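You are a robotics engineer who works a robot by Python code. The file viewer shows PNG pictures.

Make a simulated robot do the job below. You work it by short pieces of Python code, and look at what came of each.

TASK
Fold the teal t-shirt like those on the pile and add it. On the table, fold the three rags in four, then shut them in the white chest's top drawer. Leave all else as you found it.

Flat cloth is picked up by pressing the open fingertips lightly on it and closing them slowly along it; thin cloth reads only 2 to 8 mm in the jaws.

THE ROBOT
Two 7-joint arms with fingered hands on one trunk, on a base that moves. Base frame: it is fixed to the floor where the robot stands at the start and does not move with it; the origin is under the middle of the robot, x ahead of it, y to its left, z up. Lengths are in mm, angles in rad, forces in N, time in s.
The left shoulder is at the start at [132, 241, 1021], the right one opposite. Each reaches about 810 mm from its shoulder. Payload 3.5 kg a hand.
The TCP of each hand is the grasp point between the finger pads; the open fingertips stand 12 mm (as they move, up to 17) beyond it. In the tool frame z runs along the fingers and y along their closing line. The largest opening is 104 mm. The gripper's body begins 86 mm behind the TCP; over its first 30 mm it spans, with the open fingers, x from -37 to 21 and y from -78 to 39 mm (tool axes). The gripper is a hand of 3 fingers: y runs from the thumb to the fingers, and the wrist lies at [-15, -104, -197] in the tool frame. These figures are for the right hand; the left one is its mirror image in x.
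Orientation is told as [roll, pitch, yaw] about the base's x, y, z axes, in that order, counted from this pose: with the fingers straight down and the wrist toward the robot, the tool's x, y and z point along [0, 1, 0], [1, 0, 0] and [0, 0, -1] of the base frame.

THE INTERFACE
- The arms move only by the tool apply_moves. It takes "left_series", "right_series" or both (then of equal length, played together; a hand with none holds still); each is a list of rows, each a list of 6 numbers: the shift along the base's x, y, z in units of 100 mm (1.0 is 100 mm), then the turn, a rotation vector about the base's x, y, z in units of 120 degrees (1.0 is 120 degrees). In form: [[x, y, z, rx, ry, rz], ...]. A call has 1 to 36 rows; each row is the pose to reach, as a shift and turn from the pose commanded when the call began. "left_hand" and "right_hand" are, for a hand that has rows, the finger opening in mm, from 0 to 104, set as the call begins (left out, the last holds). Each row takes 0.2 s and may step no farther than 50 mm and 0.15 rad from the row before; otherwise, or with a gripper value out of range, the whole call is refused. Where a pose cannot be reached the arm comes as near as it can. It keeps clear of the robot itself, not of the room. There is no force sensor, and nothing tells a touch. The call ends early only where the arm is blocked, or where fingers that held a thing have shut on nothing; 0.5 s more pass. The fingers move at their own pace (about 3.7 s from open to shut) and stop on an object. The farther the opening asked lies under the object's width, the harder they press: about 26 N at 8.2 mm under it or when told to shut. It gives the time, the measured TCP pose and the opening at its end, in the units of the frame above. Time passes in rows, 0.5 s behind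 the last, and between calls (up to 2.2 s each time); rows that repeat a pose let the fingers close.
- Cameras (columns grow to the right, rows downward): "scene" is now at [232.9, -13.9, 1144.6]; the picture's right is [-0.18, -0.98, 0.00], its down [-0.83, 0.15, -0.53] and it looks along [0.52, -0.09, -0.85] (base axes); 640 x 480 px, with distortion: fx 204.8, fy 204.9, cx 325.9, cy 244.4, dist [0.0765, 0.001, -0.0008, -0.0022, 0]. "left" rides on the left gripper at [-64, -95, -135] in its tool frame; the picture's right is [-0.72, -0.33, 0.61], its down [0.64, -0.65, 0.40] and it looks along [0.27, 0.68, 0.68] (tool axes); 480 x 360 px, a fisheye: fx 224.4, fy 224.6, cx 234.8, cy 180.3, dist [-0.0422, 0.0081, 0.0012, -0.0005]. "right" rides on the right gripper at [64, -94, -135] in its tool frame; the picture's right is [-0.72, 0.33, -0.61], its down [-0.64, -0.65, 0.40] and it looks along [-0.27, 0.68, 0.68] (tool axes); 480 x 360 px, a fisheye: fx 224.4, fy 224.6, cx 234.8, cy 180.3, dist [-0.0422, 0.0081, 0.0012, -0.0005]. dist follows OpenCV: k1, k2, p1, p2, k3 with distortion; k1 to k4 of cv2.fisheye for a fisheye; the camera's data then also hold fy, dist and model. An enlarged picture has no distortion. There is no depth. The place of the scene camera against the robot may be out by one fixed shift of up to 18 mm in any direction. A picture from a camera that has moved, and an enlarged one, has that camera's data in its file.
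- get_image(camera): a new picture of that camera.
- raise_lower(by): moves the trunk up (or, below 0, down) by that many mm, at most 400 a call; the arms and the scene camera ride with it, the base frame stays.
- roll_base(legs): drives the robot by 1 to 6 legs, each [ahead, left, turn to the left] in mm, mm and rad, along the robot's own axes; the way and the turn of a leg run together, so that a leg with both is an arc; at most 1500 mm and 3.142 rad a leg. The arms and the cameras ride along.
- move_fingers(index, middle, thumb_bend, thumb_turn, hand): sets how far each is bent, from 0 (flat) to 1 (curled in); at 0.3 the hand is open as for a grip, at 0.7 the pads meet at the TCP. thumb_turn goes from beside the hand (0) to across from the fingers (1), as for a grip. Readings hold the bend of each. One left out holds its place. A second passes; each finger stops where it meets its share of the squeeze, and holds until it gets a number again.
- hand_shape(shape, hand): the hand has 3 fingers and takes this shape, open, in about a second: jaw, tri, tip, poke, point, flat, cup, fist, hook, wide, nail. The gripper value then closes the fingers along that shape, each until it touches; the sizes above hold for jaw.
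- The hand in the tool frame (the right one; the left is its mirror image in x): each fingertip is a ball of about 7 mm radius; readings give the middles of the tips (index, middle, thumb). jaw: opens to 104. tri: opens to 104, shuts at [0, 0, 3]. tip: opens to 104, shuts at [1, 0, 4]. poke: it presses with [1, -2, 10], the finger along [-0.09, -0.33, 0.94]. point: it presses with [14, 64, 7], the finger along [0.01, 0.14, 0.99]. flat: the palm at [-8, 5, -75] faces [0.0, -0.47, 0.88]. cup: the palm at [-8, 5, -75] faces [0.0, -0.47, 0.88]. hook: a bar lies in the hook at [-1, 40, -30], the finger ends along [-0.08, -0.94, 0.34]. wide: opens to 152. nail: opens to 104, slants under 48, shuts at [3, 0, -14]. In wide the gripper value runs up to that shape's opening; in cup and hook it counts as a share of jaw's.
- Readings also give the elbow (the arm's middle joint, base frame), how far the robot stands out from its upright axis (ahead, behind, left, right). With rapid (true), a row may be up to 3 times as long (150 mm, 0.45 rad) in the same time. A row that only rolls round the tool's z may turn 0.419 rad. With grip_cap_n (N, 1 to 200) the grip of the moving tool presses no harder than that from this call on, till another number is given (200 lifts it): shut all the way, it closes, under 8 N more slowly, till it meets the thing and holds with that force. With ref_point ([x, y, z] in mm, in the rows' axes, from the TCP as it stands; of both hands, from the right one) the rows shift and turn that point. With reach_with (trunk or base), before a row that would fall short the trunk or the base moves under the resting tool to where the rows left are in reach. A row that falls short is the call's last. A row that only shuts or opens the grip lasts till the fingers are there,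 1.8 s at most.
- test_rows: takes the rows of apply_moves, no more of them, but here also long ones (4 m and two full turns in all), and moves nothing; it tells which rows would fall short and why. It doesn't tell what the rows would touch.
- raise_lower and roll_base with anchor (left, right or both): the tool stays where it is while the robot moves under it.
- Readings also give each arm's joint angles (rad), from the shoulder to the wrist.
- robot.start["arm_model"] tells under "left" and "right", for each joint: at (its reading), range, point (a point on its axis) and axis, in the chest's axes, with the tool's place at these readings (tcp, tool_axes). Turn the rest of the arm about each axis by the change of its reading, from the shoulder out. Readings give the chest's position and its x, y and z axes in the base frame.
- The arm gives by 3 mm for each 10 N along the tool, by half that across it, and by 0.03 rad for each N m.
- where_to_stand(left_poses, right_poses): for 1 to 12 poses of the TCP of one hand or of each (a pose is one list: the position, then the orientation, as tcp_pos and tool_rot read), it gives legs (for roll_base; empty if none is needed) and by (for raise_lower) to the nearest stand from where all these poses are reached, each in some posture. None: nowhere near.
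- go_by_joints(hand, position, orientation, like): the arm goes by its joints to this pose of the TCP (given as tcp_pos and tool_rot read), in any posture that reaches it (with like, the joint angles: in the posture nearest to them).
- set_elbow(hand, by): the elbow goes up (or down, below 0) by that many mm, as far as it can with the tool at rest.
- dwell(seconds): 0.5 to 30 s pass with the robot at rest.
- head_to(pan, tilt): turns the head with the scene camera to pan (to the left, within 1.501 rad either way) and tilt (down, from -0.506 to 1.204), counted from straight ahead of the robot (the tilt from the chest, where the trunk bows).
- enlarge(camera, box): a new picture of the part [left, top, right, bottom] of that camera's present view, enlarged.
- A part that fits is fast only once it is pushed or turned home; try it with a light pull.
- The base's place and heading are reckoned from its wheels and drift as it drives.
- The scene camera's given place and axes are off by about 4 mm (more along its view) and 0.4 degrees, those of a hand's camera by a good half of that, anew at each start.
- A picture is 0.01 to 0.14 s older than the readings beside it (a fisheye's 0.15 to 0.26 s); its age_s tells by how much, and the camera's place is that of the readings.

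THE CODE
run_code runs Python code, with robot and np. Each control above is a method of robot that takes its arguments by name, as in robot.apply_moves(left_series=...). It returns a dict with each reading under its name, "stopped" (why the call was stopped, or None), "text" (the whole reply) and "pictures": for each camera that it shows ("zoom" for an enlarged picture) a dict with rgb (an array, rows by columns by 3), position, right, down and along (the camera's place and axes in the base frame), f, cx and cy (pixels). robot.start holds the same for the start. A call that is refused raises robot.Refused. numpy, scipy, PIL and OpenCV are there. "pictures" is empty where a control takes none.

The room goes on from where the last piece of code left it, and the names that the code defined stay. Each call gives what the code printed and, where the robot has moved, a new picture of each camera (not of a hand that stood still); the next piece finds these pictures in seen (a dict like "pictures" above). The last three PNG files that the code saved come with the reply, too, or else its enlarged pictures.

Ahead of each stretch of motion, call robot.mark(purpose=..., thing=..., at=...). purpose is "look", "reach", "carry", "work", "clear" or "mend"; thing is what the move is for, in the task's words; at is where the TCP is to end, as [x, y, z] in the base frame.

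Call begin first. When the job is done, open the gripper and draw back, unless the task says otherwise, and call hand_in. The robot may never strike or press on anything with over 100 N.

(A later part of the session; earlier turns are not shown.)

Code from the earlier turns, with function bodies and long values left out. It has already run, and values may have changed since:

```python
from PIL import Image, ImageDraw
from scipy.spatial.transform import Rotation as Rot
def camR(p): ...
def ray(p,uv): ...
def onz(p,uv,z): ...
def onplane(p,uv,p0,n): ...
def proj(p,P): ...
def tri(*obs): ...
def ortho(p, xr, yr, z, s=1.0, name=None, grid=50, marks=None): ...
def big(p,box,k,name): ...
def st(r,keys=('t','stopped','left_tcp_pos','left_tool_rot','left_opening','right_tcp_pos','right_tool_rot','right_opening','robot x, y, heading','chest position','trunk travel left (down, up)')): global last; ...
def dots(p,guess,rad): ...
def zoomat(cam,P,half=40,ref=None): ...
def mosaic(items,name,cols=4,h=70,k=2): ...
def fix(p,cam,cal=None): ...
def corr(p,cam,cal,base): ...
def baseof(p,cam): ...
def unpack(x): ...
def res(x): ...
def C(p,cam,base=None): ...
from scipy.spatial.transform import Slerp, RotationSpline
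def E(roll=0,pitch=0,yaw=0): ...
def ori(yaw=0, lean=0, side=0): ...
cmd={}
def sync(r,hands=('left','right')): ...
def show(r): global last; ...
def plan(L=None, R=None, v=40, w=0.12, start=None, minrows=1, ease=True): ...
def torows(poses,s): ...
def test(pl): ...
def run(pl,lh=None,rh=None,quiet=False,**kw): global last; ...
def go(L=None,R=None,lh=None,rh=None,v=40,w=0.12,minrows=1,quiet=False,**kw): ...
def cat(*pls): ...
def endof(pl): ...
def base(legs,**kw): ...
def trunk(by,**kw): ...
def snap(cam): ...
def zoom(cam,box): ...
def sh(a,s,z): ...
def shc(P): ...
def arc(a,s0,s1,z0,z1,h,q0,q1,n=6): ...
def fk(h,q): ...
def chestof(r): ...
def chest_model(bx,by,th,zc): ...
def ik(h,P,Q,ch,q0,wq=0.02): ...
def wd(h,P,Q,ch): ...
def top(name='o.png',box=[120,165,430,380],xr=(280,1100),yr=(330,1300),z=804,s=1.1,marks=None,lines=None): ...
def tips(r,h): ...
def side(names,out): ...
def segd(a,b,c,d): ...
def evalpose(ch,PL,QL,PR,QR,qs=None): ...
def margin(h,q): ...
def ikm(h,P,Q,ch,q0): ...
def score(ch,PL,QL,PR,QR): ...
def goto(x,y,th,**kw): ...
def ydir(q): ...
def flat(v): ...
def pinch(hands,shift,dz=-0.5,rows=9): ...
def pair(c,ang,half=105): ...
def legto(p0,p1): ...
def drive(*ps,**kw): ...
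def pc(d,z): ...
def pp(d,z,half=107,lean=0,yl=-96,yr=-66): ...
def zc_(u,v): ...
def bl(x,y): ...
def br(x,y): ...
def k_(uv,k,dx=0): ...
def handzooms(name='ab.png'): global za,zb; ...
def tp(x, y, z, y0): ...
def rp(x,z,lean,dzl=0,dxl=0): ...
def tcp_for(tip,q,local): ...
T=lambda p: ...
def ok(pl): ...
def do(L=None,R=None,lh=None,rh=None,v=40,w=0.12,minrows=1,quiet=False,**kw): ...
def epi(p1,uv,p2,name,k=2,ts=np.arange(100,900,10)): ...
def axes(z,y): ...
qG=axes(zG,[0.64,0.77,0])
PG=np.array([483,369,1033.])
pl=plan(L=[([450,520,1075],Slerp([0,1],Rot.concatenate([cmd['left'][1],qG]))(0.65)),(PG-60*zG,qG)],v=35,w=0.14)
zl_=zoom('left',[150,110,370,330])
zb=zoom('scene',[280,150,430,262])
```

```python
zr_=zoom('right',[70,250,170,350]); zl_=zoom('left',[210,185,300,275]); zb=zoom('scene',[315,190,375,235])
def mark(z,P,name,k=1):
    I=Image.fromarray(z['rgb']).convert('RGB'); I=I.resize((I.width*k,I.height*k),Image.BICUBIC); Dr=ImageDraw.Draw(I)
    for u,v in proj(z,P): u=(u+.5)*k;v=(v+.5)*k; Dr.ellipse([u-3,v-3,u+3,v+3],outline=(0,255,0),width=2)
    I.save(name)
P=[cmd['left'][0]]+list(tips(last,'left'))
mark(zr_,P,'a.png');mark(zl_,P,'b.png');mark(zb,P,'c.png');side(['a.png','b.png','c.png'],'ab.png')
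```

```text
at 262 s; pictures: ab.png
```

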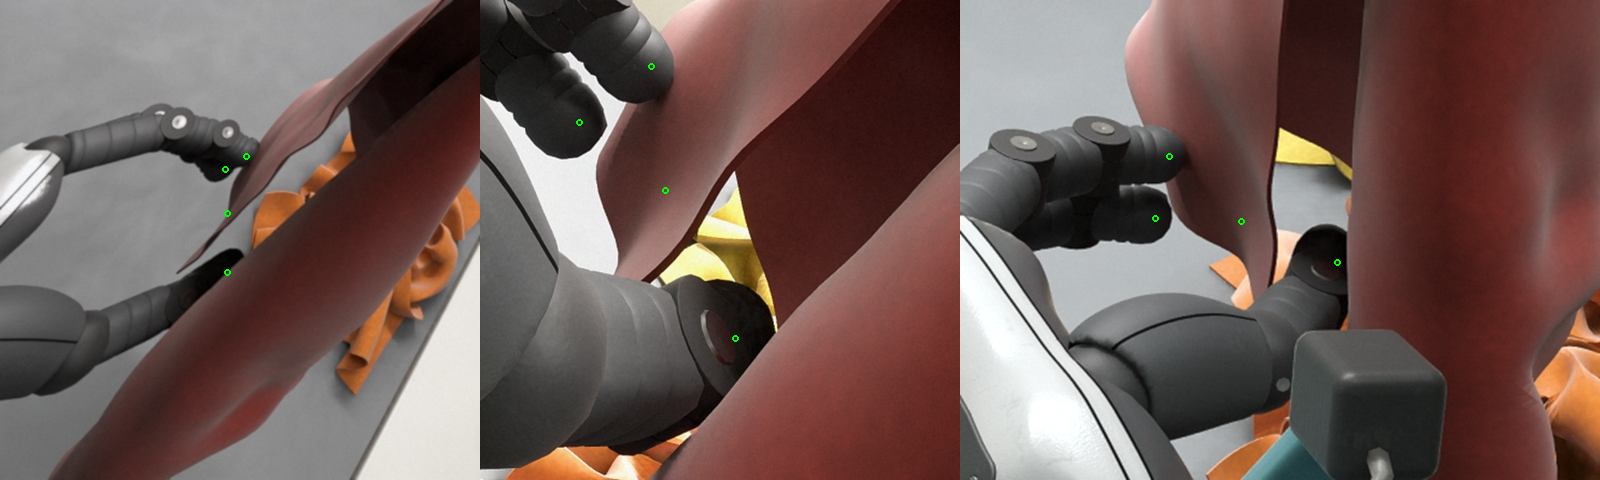

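```python
do(L=[(None,None)],lh=0,minrows=1); print(last['left_fingertips'])
qE=ori(-15,25); qM=Slerp([0,1],Rot.concatenate([qG,qE]))(0.5)
robot.mark(purpose="carry", thing="red rag, open it out", at=[470,497,1165])
do(L=[([485,440,1090],qM),([470,497,1165],qE)],R=[([485,295,1255],None),([459,240,1165],ori(25,25))],v=24,w=0.13)
zb=zoom('scene',[220,110,440,300]); Image.fromarray(zb['rgb']).save('zc.png')
handzooms()
```

```text
t 263.9 stopped None base [-79.4, 436.0, -0.059] chest [-39.4, 431.8, 1240.1] out [610.0, 240.0, 300.0, 440.0]
  left: [483.2, 367.9, 1032.5] rot [-77.5   0.   50.1] open 0.0 err [ 0.2  0.9 -0.5] elbow [124.0, 636.0, 967.0] q [0.49, -0.02, -0.88, 1.76, -0.82, -1.15, 2.42]
  right: [490.3, 346.6, 1300.2] rot [  0.  -27.9  14.9] open 2.9 err [-0.2  0.1  0.1] elbow [220.0, 45.0, 1317.0] q [1.93, 0.54, -1.26, 1.79, -2.18, 1.29, -2.15]
[[-5.9, 1.0, 4.9], [10.1, 1.9, 4.4], [0.9, -6.4, 3.6]]
t 267.1 stopped None base [-79.4, 436.0, -0.059] chest [-39.5, 431.6, 1240.2] out [580.0, 240.0, 450.0, 550.0]
  left: [469.8, 498.6, 1164.6] rot [  0.2 -24.9 -15.2] open 0.0 err [-0.2  1.6 -0.4] elbow [258.0, 789.0, 1146.0] q [1.26, 0.53, -0.87, 2.12, 0.51, -1.6, 0.9]
  right: [458.7, 240.0, 1164.7] rot [  0.3 -25.   24.9] open 2.2 err [-0.3  0.  -0.3] elbow [133.0, -62.0, 1237.0] q [1.62, 1.02, -1.3, 2.07, -2.13, 0.89, -2.4]
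at 268 s; pictures: scene, right, left, zc.png, ab.png
```

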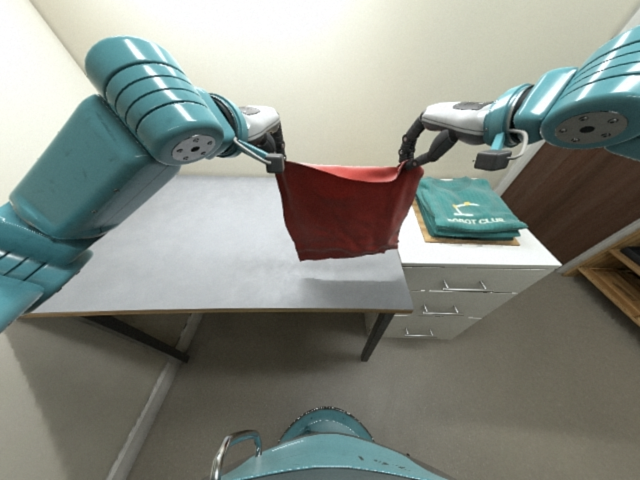

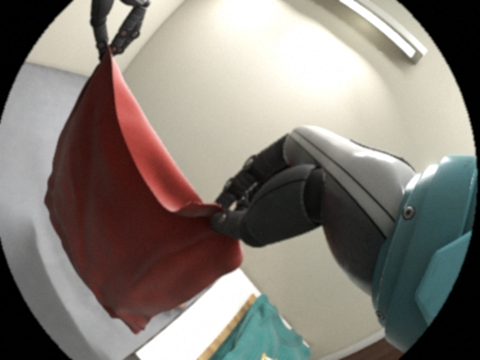

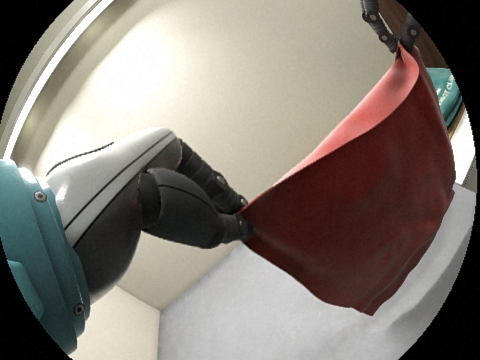

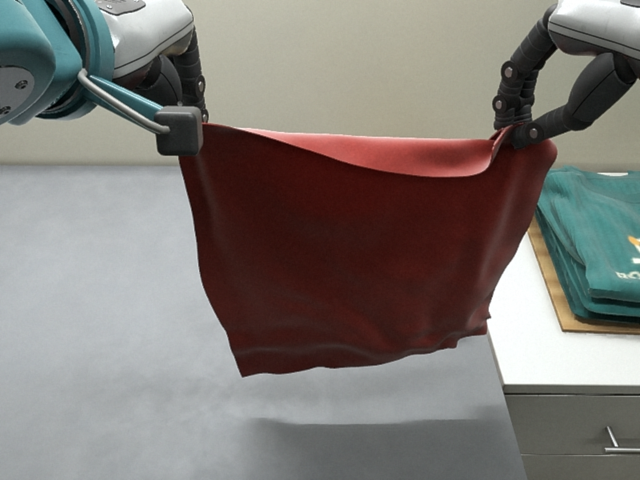

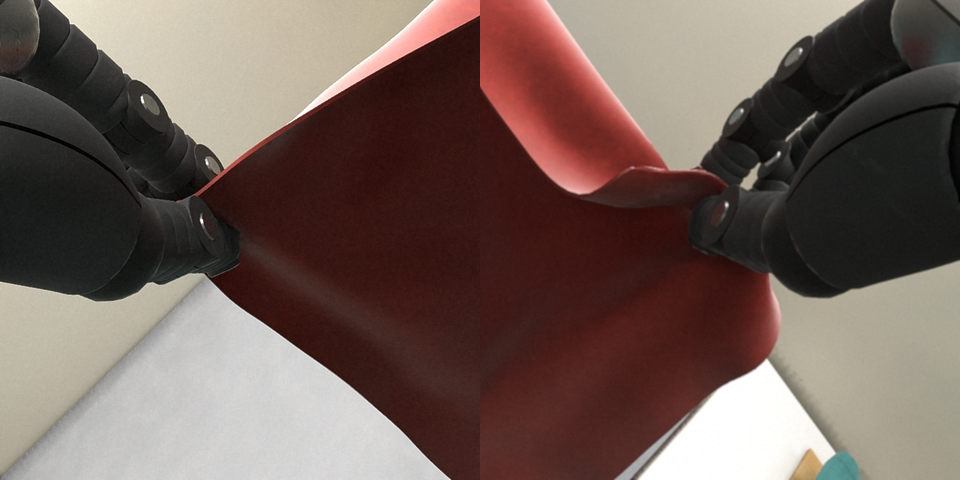

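```python
Lc=C(snap('left'),'left');Rc=C(snap('right'),'right');Sc=C(snap('scene'),'scene')
print('BL',tri((zb,(243,377)),(Lc,(374,316)),(Rc,(44,202))))
print('BR',tri((zb,(487,333)),(Rc,(137,333))))
def edgefit(p,y0,y1,z=801):
    # front edge of the table top: the first row where grey turns to the brown edge band
    im=ortho(p,(270,400),(y0,y1),z,2).astype(float); out=[]
    for j in range(5,im.shape[1]-5,10):
        col=im[:,j-4:j+5].mean(1); g=col[:,2]; d=g[:-2]-g[2:]; i=d.argmax()+1
        out.append((y1-j/2,400-i/2))
    out=np.array(out); k=np.polyfit(out[:,0],out[:,1],1)
    for it in range(3):
        r=out[:,1]-np.polyval(k,out[:,0]); m=np.abs(r)<max(1.5,2*np.median(np.abs(r))); k=np.polyfit(out[m,0],out[m,1],1)
    return k,m.mean()
ze=zoom('scene',[200,230,440,340]); EK,qual=edgefit(ze,220,680); print(EK[0]*1000,EK[1],qual, np.polyval(EK,[200,370,540]))
ortho(ze,(270,640),(100,700),801,1.8,'o.png');
```

```text
BL (array([ 332.5,  330.1, 1199.5]), array([103.7, 146.4,  54.1]))
BR (array([ 301.5,  235.2, 1246.9]), array([0., 0.]))
67.845198279981 302.9319159101766 1.0 [316.5 328.  339.6]
at 269 s; pictures: o.png
```

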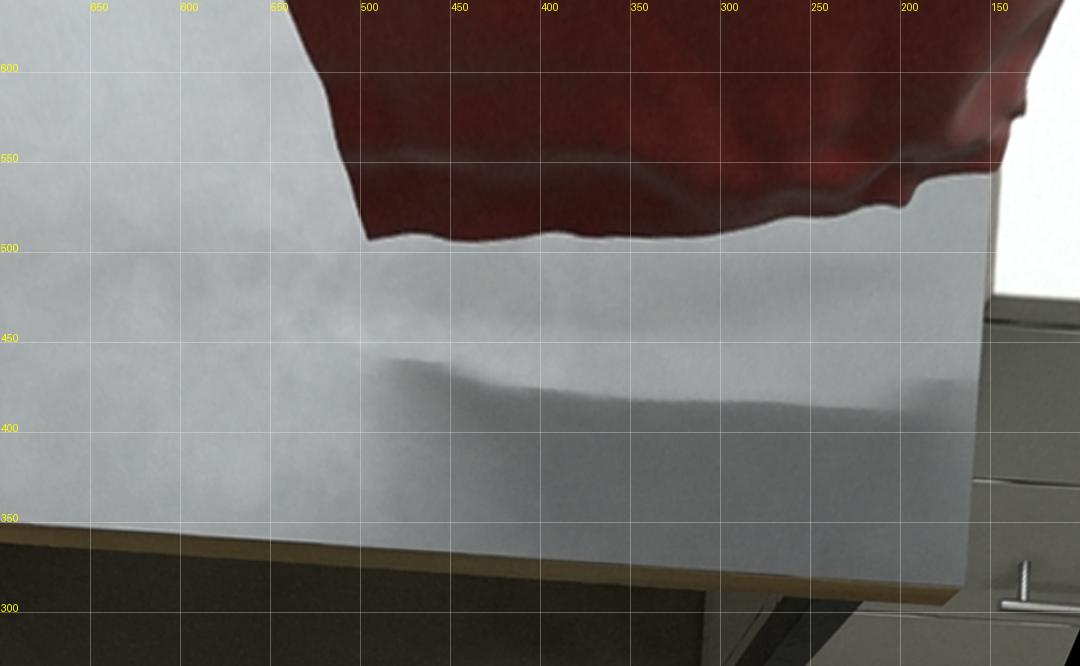

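```python
robot.mark(purpose="work", thing="red rag, spread it on the table", at=[505,520,930])
drive((-135,440,-0.066))
def frame(EK):
    global EA,EB,E0,EY
    a=-np.arctan(EK[0]); EA=np.array([np.cos(a),np.sin(a),0]); EB=np.array([-EA[1],EA[0],0]); EY=np.degrees(a); E0=np.array([EK[1],0,0])
def ep(d,y,z): return E0+d*EA+y*EB+[0,0,z]     # d: inward from the table's front edge, y: along it
def epc(P): v=np.array(P)-E0; return np.array([v@EA,v@EB,P[2]])
ze=zoom('scene',[200,230,440,340]); EK,qual=edgefit(ze,220,680); frame(EK); print(EK,qual,EY,epc(cmd['left'][0]),epc(cmd['right'][0]))
yl,yr=528,266
def rp(d,z,lean): return (ep(d,yl,z),ori(EY-12,lean)),(ep(d,yr,z),ori(EY+28,lean))
W=[rp(-25,1150,10),rp(-35,1045,5),rp(50,990,5),rp(165,930,5)]
pl=plan(L=[w[0] for w in W],R=[w[1] for w in W],v=[24,24,22,20])
ch=chestof(last); print([round(wd('left',p,q,ch)) for p,q in pl['left']],[round(wd('right',p,q,ch)) for p,q in pl['right']]); ok(pl); run(pl)
zb=zoom('scene',[230,200,430,350]); Image.fromarray(zb['rgb']).resize((1280,960),Image.BICUBIC).save('zc.png')
```

```text
t 270.3 stopped None base [-133.4, 437.9, -0.066] chest [-96.7, 435.8, 1240.3] out [580.0, 240.0, 450.0, 550.0]
  left: [413.2, 499.1, 1165.3] rot [  0.1 -25.  -15.5] open 0.0 err [0. 0. 0.] elbow [204.0, 791.0, 1146.0] q [1.26, 0.53, -0.86, 2.12, 0.51, -1.6, 0.9]
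  right: [400.4, 241.2, 1165.6] rot [  0.3 -25.1  24.6] open 2.2 err [0. 0. 0.] elbow [74.0, -59.0, 1237.0] q [1.62, 1.02, -1.3, 2.07, -2.13, 0.89, -2.4]
[  0.1 302.9] 0.989010989010989 -3.8922932928452676 [  76.1  505.4 1165.3] [  80.9  247.3 1165.6]
[313, 295, 283, 278, 279, 275, 270, 269, 270, 275, 289, 310, 333, 355, 374, 392, 410, 428, 446, 464, 482] [322, 303, 289, 282, 283, 278, 274, 272, 273, 277, 292, 314, 338, 360, 379, 398, 416, 435, 453, 471, 489]
t 275.2 stopped None base [-133.6, 437.9, -0.066] chest [-95.8, 436.0, 1239.6] out [680.0, 240.0, 420.0, 450.0]
  left: [504.3, 515.9, 929.9] rot [ -0.2  -5.  -15.9] open 0.0 err [ 0.9  0.3 -0.1] elbow [197.0, 765.0, 1106.0] q [1.15, 0.44, -1.13, 1.4, 0.62, -1.07, 0.71]
  right: [486.1, 255.0, 929.4] rot [ 0.1 -4.9 24.1] open 2.2 err [ 0.5  0.8 -0.6] elbow [156.0, 34.0, 1167.0] q [1.4, 0.59, -1.54, 1.35, -2.06, 0.72, -2.7]
at 275 s; pictures: scene, right, left, zc.png
```

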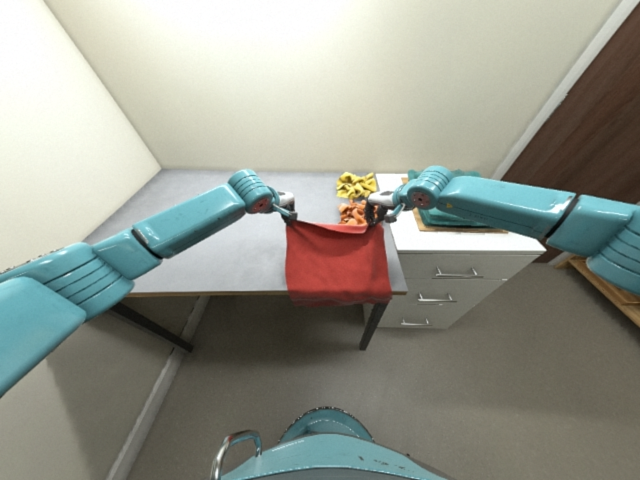

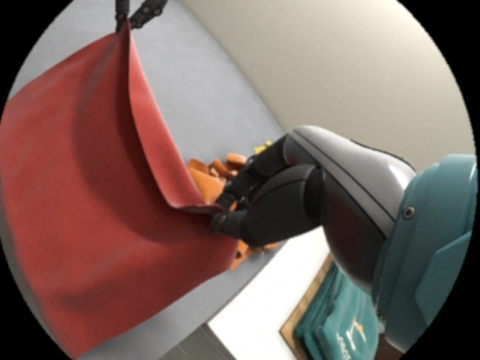

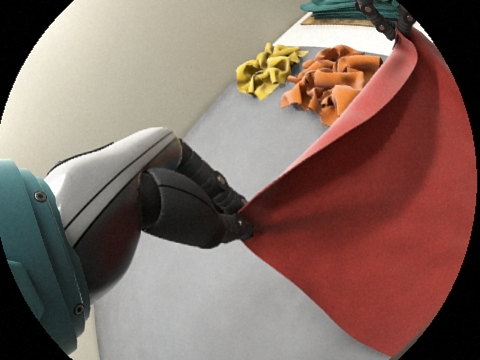

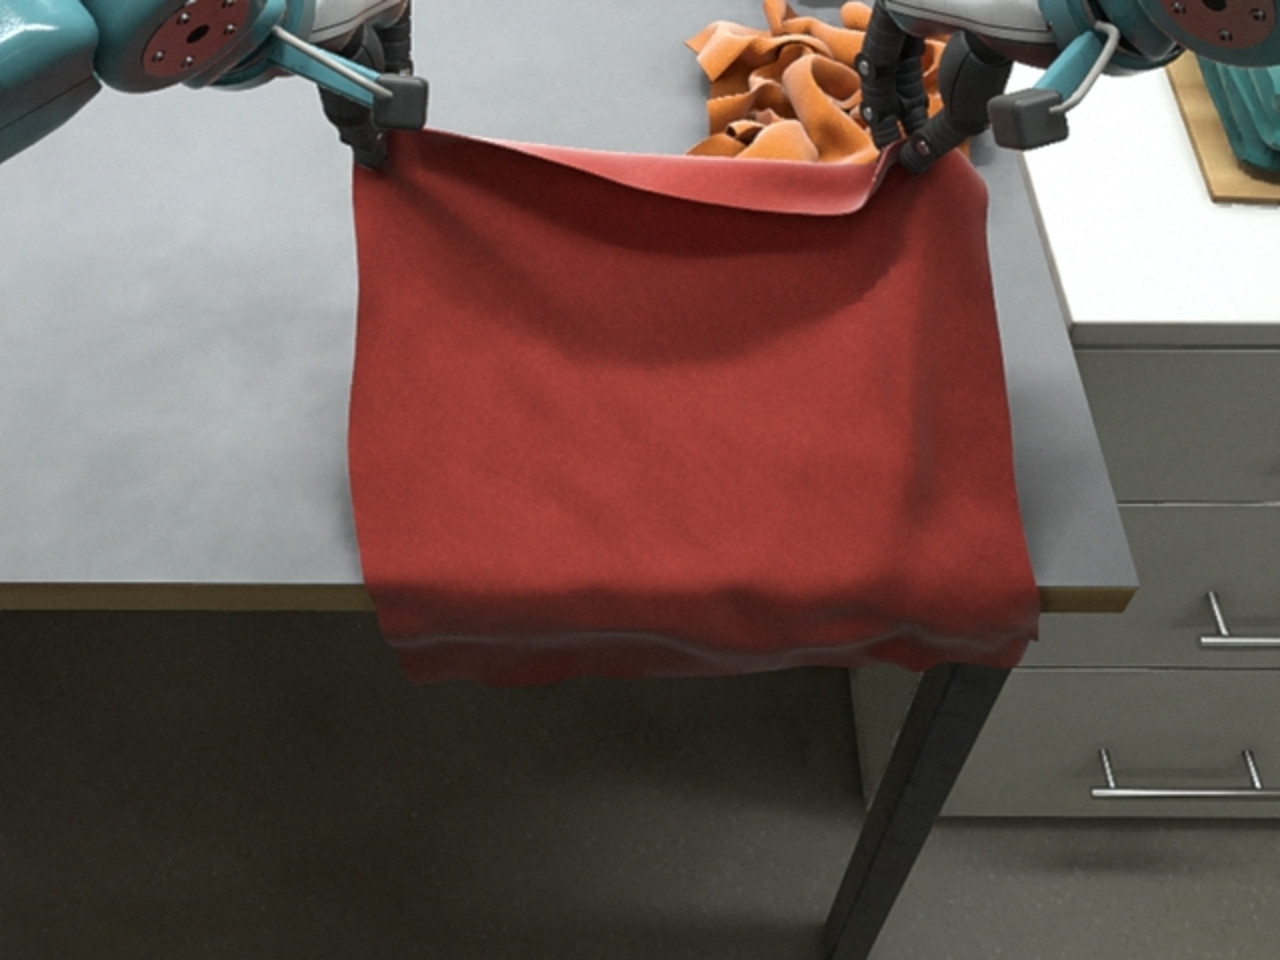

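```python
import inspect
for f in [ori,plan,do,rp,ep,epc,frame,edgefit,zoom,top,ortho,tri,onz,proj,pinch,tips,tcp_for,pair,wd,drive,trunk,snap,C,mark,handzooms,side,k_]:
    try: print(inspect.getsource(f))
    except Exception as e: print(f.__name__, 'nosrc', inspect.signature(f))
print(last['text'])
s=snap('scene')
```

```text
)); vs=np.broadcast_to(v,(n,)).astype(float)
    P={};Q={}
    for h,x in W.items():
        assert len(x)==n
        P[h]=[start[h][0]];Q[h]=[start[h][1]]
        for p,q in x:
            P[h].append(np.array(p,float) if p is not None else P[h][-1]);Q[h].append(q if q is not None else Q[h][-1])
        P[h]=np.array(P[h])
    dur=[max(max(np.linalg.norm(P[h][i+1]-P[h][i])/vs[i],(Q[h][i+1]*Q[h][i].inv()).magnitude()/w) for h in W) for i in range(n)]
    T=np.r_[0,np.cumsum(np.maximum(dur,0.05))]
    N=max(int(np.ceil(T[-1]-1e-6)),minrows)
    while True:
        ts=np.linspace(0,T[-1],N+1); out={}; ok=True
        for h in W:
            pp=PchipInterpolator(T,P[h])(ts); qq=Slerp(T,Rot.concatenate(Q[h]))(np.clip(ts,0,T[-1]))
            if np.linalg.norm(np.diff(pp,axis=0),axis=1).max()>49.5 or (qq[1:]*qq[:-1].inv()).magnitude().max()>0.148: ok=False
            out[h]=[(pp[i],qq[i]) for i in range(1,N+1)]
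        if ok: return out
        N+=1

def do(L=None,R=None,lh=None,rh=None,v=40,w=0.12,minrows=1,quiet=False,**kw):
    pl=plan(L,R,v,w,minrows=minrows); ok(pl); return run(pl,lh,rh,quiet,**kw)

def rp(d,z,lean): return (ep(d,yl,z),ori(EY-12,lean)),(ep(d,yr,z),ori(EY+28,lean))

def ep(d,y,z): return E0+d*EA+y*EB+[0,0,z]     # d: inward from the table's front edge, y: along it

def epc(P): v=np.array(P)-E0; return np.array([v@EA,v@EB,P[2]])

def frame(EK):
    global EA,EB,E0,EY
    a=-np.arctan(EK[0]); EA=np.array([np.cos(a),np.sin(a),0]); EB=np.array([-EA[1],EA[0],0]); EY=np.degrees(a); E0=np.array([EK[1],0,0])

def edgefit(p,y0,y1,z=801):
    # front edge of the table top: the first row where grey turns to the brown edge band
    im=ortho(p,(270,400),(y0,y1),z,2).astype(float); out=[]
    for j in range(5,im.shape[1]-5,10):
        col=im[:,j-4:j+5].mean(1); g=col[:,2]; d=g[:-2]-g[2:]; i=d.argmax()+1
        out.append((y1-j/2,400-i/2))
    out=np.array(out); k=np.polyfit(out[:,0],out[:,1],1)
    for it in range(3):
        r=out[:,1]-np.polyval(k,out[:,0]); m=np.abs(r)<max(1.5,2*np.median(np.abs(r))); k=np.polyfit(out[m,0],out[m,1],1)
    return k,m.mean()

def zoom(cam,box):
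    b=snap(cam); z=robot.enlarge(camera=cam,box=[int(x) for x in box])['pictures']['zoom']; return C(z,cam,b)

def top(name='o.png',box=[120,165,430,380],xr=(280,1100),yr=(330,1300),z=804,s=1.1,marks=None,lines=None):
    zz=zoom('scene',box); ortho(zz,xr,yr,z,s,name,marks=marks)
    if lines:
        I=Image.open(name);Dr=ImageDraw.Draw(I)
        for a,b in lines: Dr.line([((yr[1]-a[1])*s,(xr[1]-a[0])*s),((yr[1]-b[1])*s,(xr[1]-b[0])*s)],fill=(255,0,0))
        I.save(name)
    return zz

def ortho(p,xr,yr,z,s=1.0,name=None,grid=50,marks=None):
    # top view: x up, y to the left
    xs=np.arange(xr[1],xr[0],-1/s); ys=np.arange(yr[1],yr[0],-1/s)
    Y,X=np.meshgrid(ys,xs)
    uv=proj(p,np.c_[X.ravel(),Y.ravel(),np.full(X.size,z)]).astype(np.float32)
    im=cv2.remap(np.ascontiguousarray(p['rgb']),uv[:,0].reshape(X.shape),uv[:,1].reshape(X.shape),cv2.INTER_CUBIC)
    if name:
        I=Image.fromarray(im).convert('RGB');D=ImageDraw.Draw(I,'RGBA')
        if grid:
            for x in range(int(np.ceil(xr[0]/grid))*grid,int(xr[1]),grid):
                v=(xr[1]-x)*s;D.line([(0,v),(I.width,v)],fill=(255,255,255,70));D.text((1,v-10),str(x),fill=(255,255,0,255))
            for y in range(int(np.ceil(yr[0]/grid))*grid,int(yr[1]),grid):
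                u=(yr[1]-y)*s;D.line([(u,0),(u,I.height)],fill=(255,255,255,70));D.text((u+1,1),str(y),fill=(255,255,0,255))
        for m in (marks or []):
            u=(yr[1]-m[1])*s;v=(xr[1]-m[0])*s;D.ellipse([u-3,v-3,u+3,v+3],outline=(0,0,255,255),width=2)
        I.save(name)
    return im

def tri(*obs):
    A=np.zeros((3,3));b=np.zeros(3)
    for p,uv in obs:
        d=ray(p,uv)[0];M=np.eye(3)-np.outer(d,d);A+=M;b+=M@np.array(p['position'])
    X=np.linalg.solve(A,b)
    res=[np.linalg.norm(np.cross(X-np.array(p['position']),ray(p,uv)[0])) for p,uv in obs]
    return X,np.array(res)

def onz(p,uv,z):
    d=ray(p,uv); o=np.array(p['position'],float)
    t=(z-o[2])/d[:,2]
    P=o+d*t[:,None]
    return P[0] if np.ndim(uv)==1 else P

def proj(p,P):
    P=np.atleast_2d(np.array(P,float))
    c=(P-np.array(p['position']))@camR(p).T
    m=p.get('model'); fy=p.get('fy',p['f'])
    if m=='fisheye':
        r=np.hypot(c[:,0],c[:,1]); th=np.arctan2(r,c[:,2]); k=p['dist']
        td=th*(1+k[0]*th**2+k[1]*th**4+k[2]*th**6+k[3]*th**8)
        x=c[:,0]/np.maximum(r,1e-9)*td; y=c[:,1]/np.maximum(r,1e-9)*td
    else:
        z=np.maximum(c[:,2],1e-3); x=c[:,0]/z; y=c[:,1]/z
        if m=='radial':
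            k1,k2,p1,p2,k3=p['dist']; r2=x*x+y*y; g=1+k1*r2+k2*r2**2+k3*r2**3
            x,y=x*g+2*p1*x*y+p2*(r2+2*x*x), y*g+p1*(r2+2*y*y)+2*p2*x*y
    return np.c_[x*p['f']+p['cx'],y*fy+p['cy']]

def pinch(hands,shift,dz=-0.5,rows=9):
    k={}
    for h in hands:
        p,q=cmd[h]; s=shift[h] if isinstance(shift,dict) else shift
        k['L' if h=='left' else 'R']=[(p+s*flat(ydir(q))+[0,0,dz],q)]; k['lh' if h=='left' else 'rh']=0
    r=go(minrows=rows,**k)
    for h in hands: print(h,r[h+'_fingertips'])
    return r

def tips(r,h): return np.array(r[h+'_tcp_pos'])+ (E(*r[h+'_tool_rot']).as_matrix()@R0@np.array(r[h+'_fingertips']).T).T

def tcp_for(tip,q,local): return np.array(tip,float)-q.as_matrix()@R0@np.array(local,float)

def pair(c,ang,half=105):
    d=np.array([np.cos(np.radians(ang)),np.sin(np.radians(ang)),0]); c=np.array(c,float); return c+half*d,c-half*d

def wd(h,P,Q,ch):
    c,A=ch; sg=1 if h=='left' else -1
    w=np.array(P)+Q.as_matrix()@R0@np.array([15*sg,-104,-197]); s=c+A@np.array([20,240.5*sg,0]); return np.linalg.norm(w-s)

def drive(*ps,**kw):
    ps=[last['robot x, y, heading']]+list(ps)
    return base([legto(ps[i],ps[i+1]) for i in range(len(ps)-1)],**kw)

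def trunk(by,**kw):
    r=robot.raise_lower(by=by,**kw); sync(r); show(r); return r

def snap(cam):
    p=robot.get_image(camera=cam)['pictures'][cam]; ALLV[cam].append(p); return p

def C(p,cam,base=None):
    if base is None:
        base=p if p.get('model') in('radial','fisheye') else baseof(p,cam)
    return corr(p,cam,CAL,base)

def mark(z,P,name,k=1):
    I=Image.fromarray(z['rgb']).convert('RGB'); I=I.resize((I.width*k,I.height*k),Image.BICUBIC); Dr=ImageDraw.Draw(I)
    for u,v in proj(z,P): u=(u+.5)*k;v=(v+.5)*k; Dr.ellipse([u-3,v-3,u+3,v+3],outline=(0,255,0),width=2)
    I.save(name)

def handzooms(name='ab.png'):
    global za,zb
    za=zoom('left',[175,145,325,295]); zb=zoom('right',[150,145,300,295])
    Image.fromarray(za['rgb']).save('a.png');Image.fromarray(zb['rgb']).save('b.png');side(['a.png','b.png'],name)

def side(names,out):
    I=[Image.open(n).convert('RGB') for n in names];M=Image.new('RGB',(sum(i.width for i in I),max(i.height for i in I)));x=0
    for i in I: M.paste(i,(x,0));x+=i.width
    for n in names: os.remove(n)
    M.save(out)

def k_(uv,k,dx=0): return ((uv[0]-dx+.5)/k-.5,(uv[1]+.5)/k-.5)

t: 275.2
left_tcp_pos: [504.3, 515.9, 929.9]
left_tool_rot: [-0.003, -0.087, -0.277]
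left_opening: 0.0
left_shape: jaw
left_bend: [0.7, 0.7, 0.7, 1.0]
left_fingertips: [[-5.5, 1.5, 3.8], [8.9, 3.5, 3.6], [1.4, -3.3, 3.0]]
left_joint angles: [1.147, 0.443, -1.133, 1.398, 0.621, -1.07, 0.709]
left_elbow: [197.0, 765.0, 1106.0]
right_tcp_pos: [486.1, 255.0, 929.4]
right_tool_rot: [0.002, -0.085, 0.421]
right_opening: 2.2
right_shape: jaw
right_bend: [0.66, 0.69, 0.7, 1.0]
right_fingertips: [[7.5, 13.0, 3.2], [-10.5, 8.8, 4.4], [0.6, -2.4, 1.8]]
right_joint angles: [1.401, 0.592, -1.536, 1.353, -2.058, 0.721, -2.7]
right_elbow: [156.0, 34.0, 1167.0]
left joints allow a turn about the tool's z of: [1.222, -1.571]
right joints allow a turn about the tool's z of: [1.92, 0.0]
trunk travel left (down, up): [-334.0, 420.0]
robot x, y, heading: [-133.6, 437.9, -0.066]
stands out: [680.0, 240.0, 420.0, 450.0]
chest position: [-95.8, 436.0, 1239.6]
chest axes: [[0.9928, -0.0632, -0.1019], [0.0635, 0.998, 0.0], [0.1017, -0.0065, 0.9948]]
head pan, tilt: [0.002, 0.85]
at 276 s; pictures: none, as the robot has not moved
```

```python
Image.fromarray(s['rgb']).resize((1280,960),Image.BICUBIC).save('s.png')
z=zoom('scene',[240,160,440,340]); Image.fromarray(z['rgb']).save('z.png')
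a=snap('left');b=snap('right')
Image.fromarray(a['rgb']).save('a.png');Image.fromarray(b['rgb']).save('b.png');side(['a.png','b.png'],'ab.png')
print(z['position'],z['rgb'].shape)
```

```text
[  19.2  432.4 1369.9] (480, 640, 3)
at 276 s; pictures: s.png, z.png, ab.png
```

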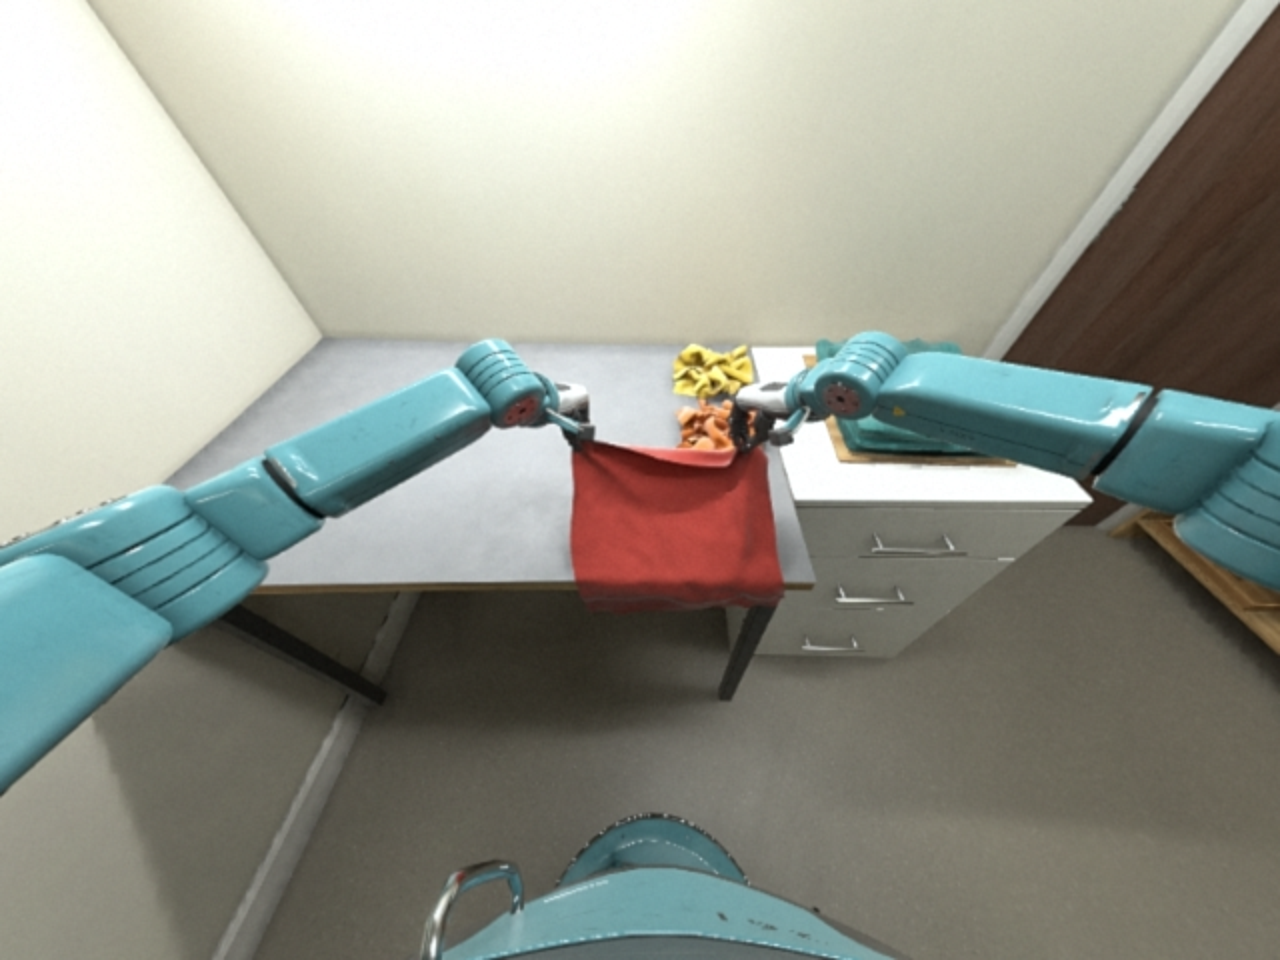

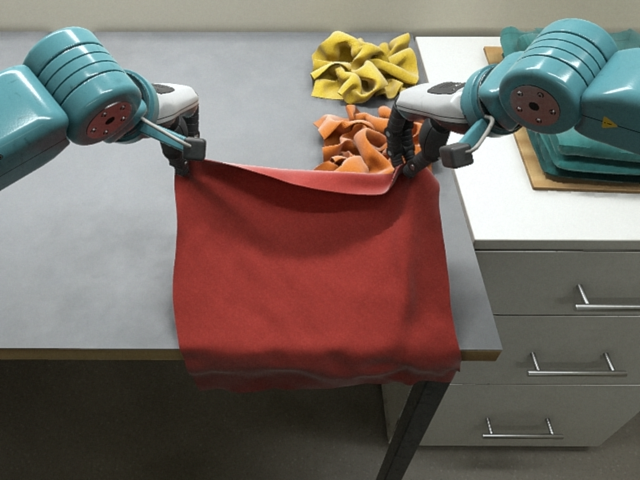

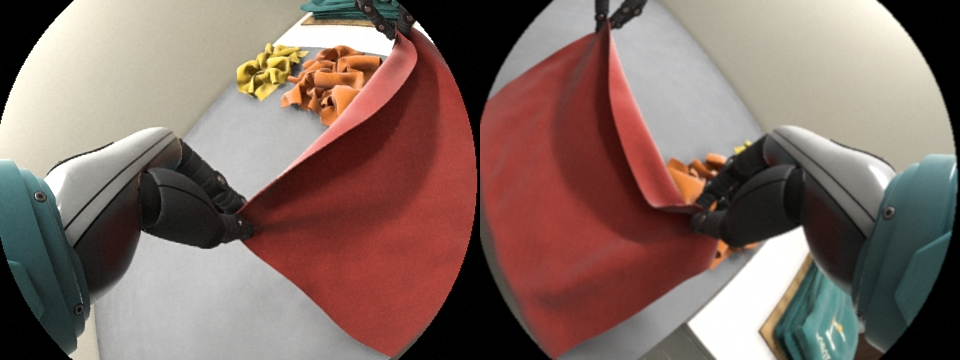

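```python
z1=zoom('scene',[275,270,405,320]); Image.fromarray(z1['rgb']).resize((1280,int(1280*z1['rgb'].shape[0]/z1['rgb'].shape[1])),Image.BICUBIC).save('z1.png'); print(z1['rgb'].shape)
z2=zoom('scene',[275,195,405,255]); Image.fromarray(z2['rgb']).resize((1280,int(1280*z2['rgb'].shape[0]/z2['rgb'].shape[1])),Image.BICUBIC).save('z2.png'); print(z2['rgb'].shape)
zb=zoom('right',[120,100,330,300]); Image.fromarray(zb['rgb']).save('b.png')
za=zoom('left',[330,0,480,150]); Image.fromarray(za['rgb']).save('a.png'); side(['a.png','b.png'],'ab.png')
```

```text
(480, 640, 3)
(480, 640, 3)
at 276 s; pictures: z1.png, z2.png, ab.png
```

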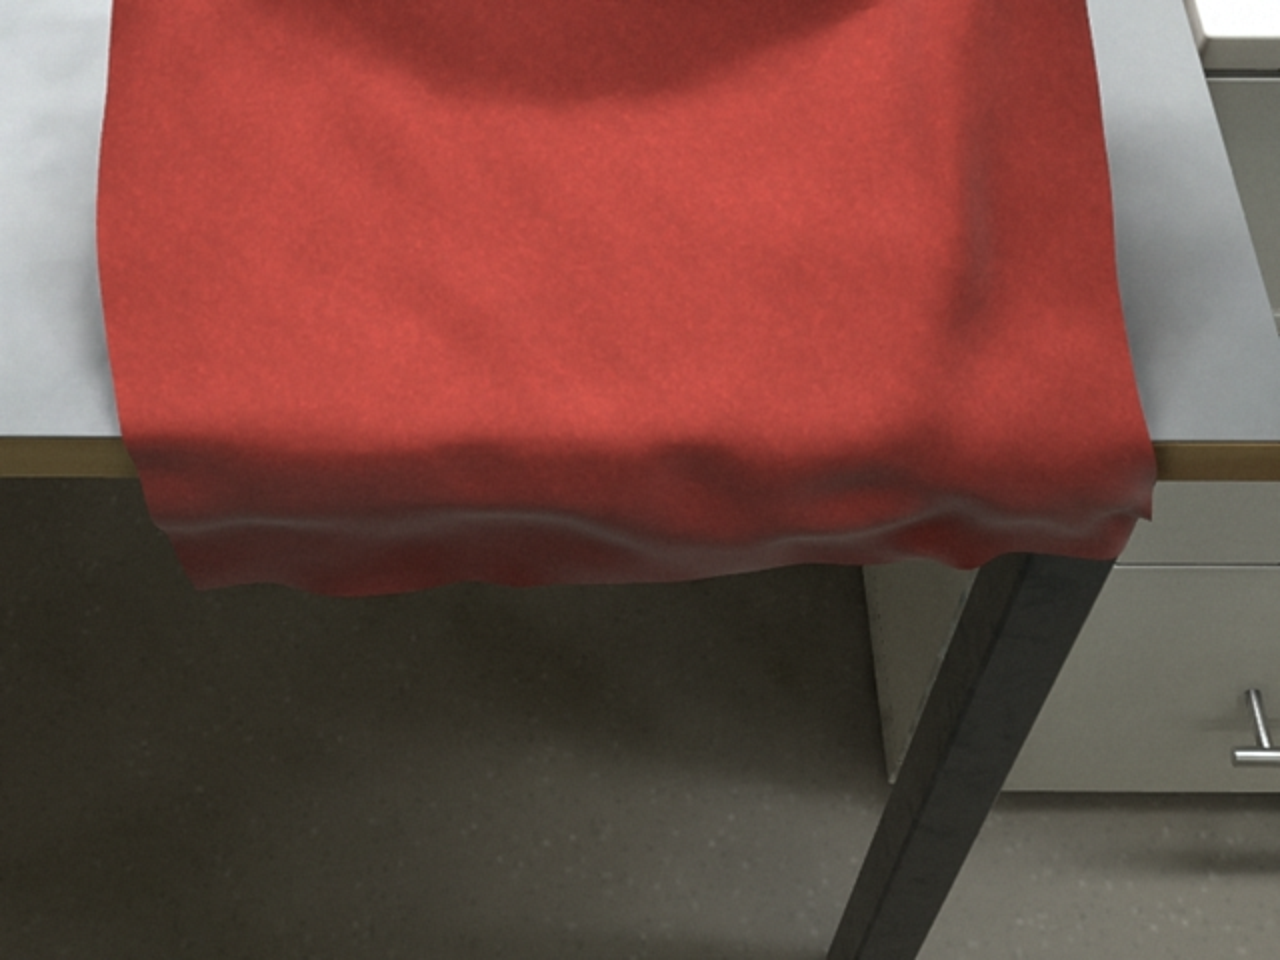

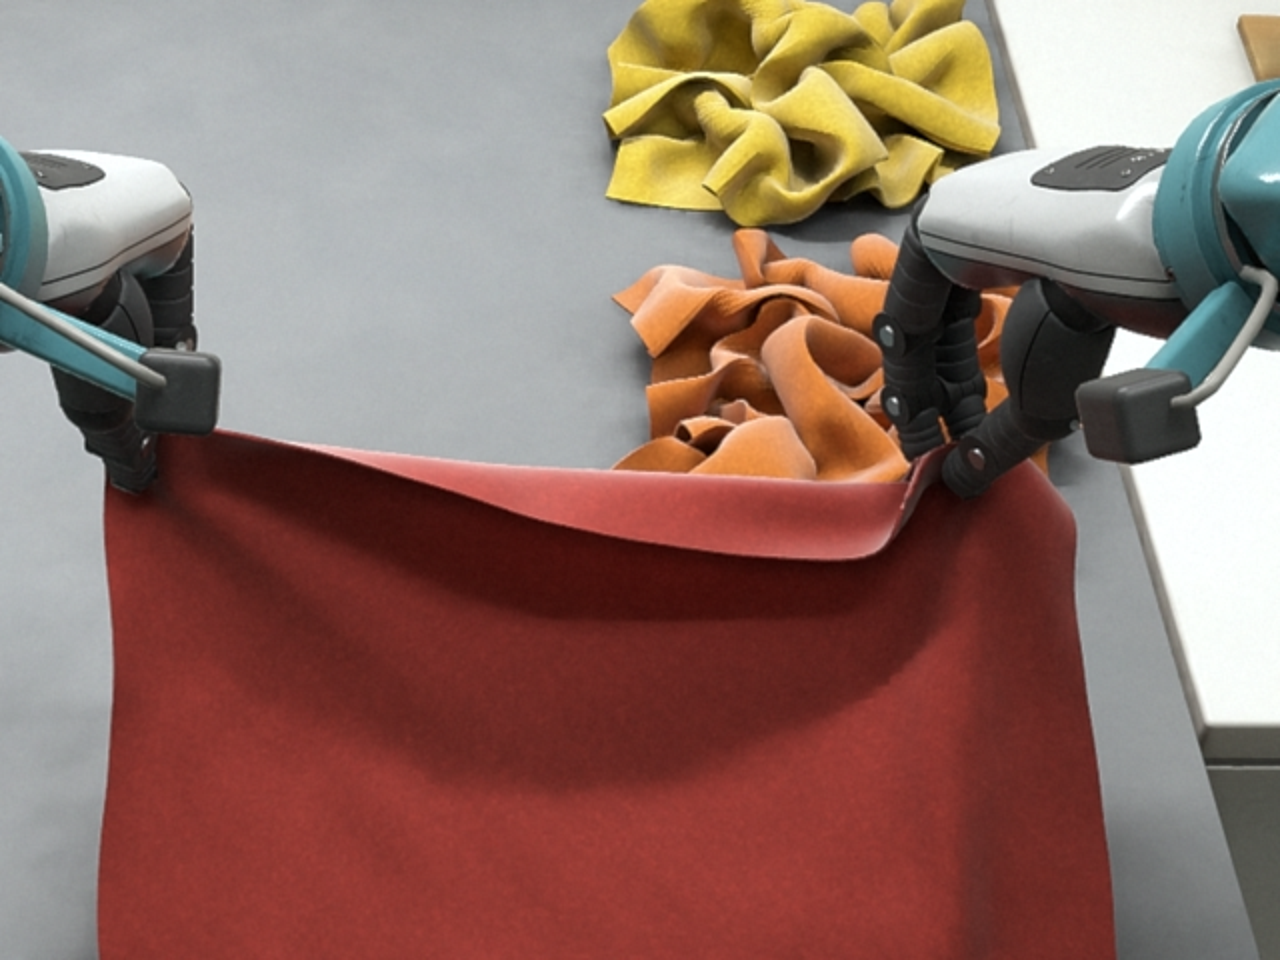

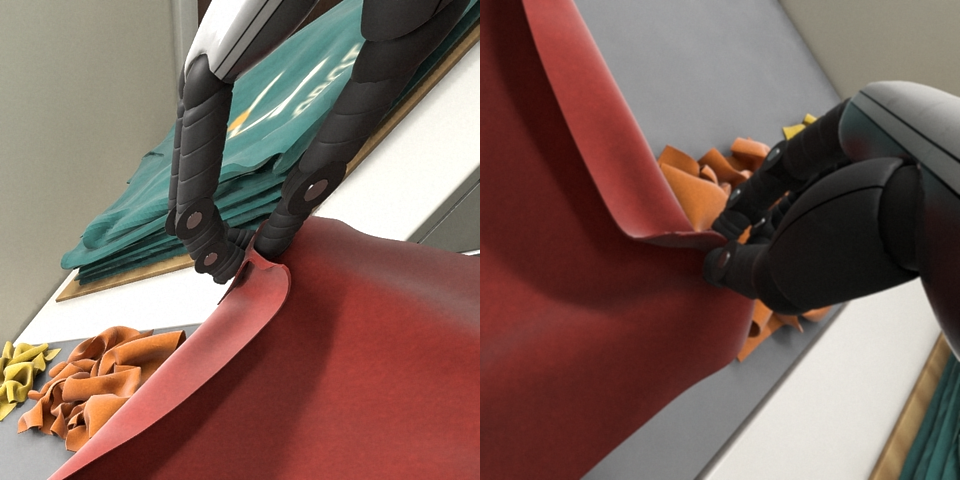

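```python
def ond(p,uv,d):
    r=ray(p,uv)[0]; o=np.array(p['position'],float); t=(d-(o-E0)@EA)/(r@EA); return o+t*r
for uv in [(195,590),(155,525),(340,595),(640,583),(960,568),(1115,560),(1152,520)]:
    print(uv,[epc(ond(z1,k_(uv,2),d)).round(0) for d in (-30,-15,0)])
print(epc(onz(z1,k_((120,435),2),803)),epc(onz(z1,k_((1150,440),2),803)),epc(onz(z1,k_((1280,440),2),801)))
print(epc(last['left_tcp_pos']),epc(last['right_tcp_pos']))
```

```text
(195, 590) [array([-30., 513., 755.]), array([-15., 518., 722.]), array([  0., 523., 689.])]
(155, 525) [array([-30., 520., 800.]), array([-15., 525., 769.]), array([  0., 531., 739.])]
(340, 595) [array([-30., 467., 751.]), array([-15., 470., 718.]), array([  0., 472., 686.])]
(640, 583) [array([-30., 371., 761.]), array([-15., 369., 728.]), array([  0., 367., 696.])]
(960, 568) [array([-30., 272., 772.]), array([-15., 264., 741.]), array([  0., 257., 709.])]
(1115, 560) [array([-30., 225., 778.]), array([-15., 215., 747.]), array([  0., 205., 715.])]
(1152, 520) [array([-30., 220., 805.]), array([-15., 210., 775.]), array([  0., 199., 745.])]
[ -1.6 533.4 803. ] [ -2.1 214.2 803. ] [ -0.9 173.1 801. ]
[165.9 528.4 929.9] [165.4 266.8 929.4]
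at 276 s; pictures: none, as the robot has not moved
```

```python
L=[(ep(232,528,902),ori(EY-12,12))];R=[(ep(213,266,902),ori(EY+28,12))]
ch=chestof(last); print(wd('left',*L[0],ch),wd('right',*R[0],ch))
robot.mark(purpose='work',thing='red rag',at=[float(x) for x in R[0][0]])
r=do(L=L,R=R,v=16)
z1=zoom('scene',[255,185,425,320]); Image.fromarray(z1['rgb']).resize((1280,960),Image.BICUBIC).save('z1.png')
```

```text
535.709768990008 527.1555344516406
t 277.9 stopped None base [-133.6, 437.9, -0.066] chest [-95.8, 436.1, 1239.6] out [740.0, 240.0, 380.0, 420.0]
  left: [570.8, 511.4, 901.4] rot [ -0.2 -11.7 -15.9] open 0.0 err [ 0.6  0.4 -0.6] elbow [206.0, 720.0, 1102.0] q [1.16, 0.29, -1.12, 1.0, 0.58, -0.76, 0.6]
  right: [534.1, 251.1, 901.8] rot [ -0.2 -11.8  24.3] open 2.2 err [ 0.6  0.2 -0.2] elbow [166.0, 63.0, 1145.0] q [1.33, 0.48, -1.52, 1.08, -1.99, 0.49, -2.88]
at 278 s; pictures: scene, right, left, z1.png
```

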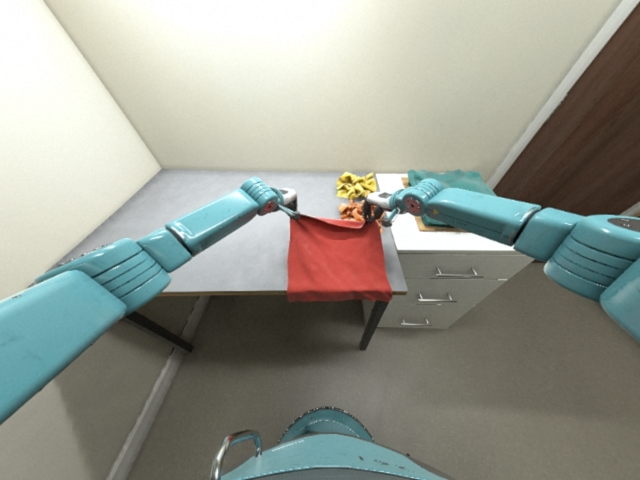

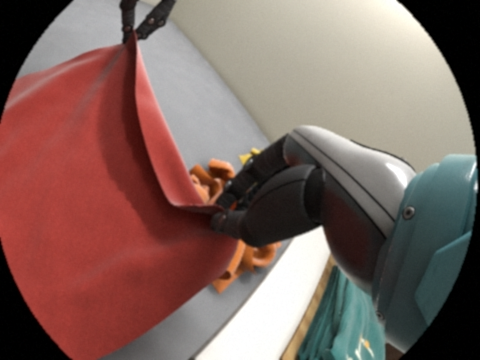

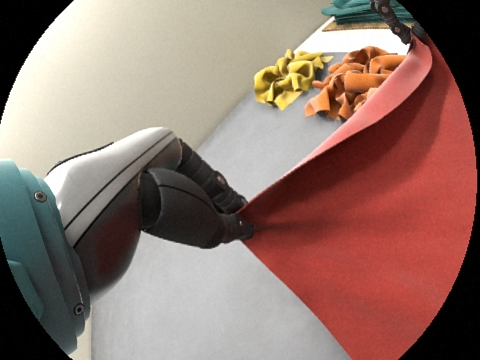

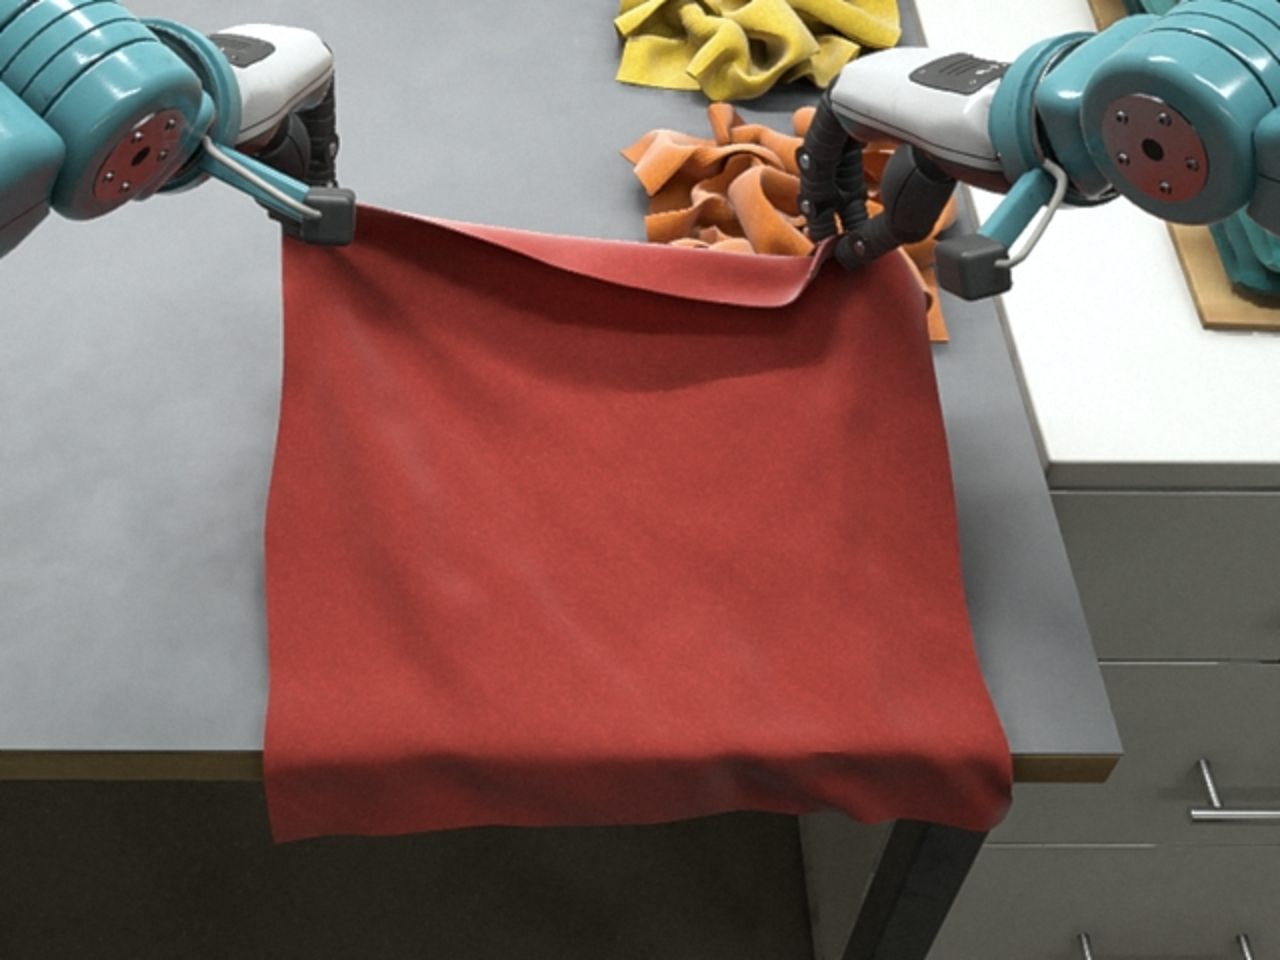

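```python
for uv in [(275,842),(520,826),(760,812),(985,830),(1012,795)]:
    print(uv,[epc(ond(z1,k_(uv,2),d)).round(0) for d in (-40,-30,-20,-10)])
print(epc(onz(z1,k_((264,752),2),803)),epc(onz(z1,k_((1010,752),2),803)))
z2=zoom('scene',[280,280,400,320]); Image.fromarray(z2['rgb']).resize((1280,960),Image.BICUBIC).save('z2.png')
```

```text
(275, 842) [array([-40., 526., 795.]), array([-30., 530., 774.]), array([-20., 534., 753.]), array([-10., 538., 732.])]
(520, 826) [array([-40., 423., 810.]), array([-30., 424., 790.]), array([-20., 424., 769.]), array([-10., 425., 749.])]
(760, 812) [array([-40., 327., 824.]), array([-30., 324., 804.]), array([-20., 321., 784.]), array([-10., 317., 764.])]
(985, 830) [array([-40., 233., 808.]), array([-30., 227., 788.]), array([-20., 220., 767.]), array([-10., 213., 747.])]
(1012, 795) [array([-40., 229., 839.]), array([-30., 223., 819.]), array([-20., 216., 800.]), array([-10., 209., 780.])]
[ -2.7 533.9 803. ] [ -1.5 213.8 803. ]
at 279 s; pictures: z2.png
```

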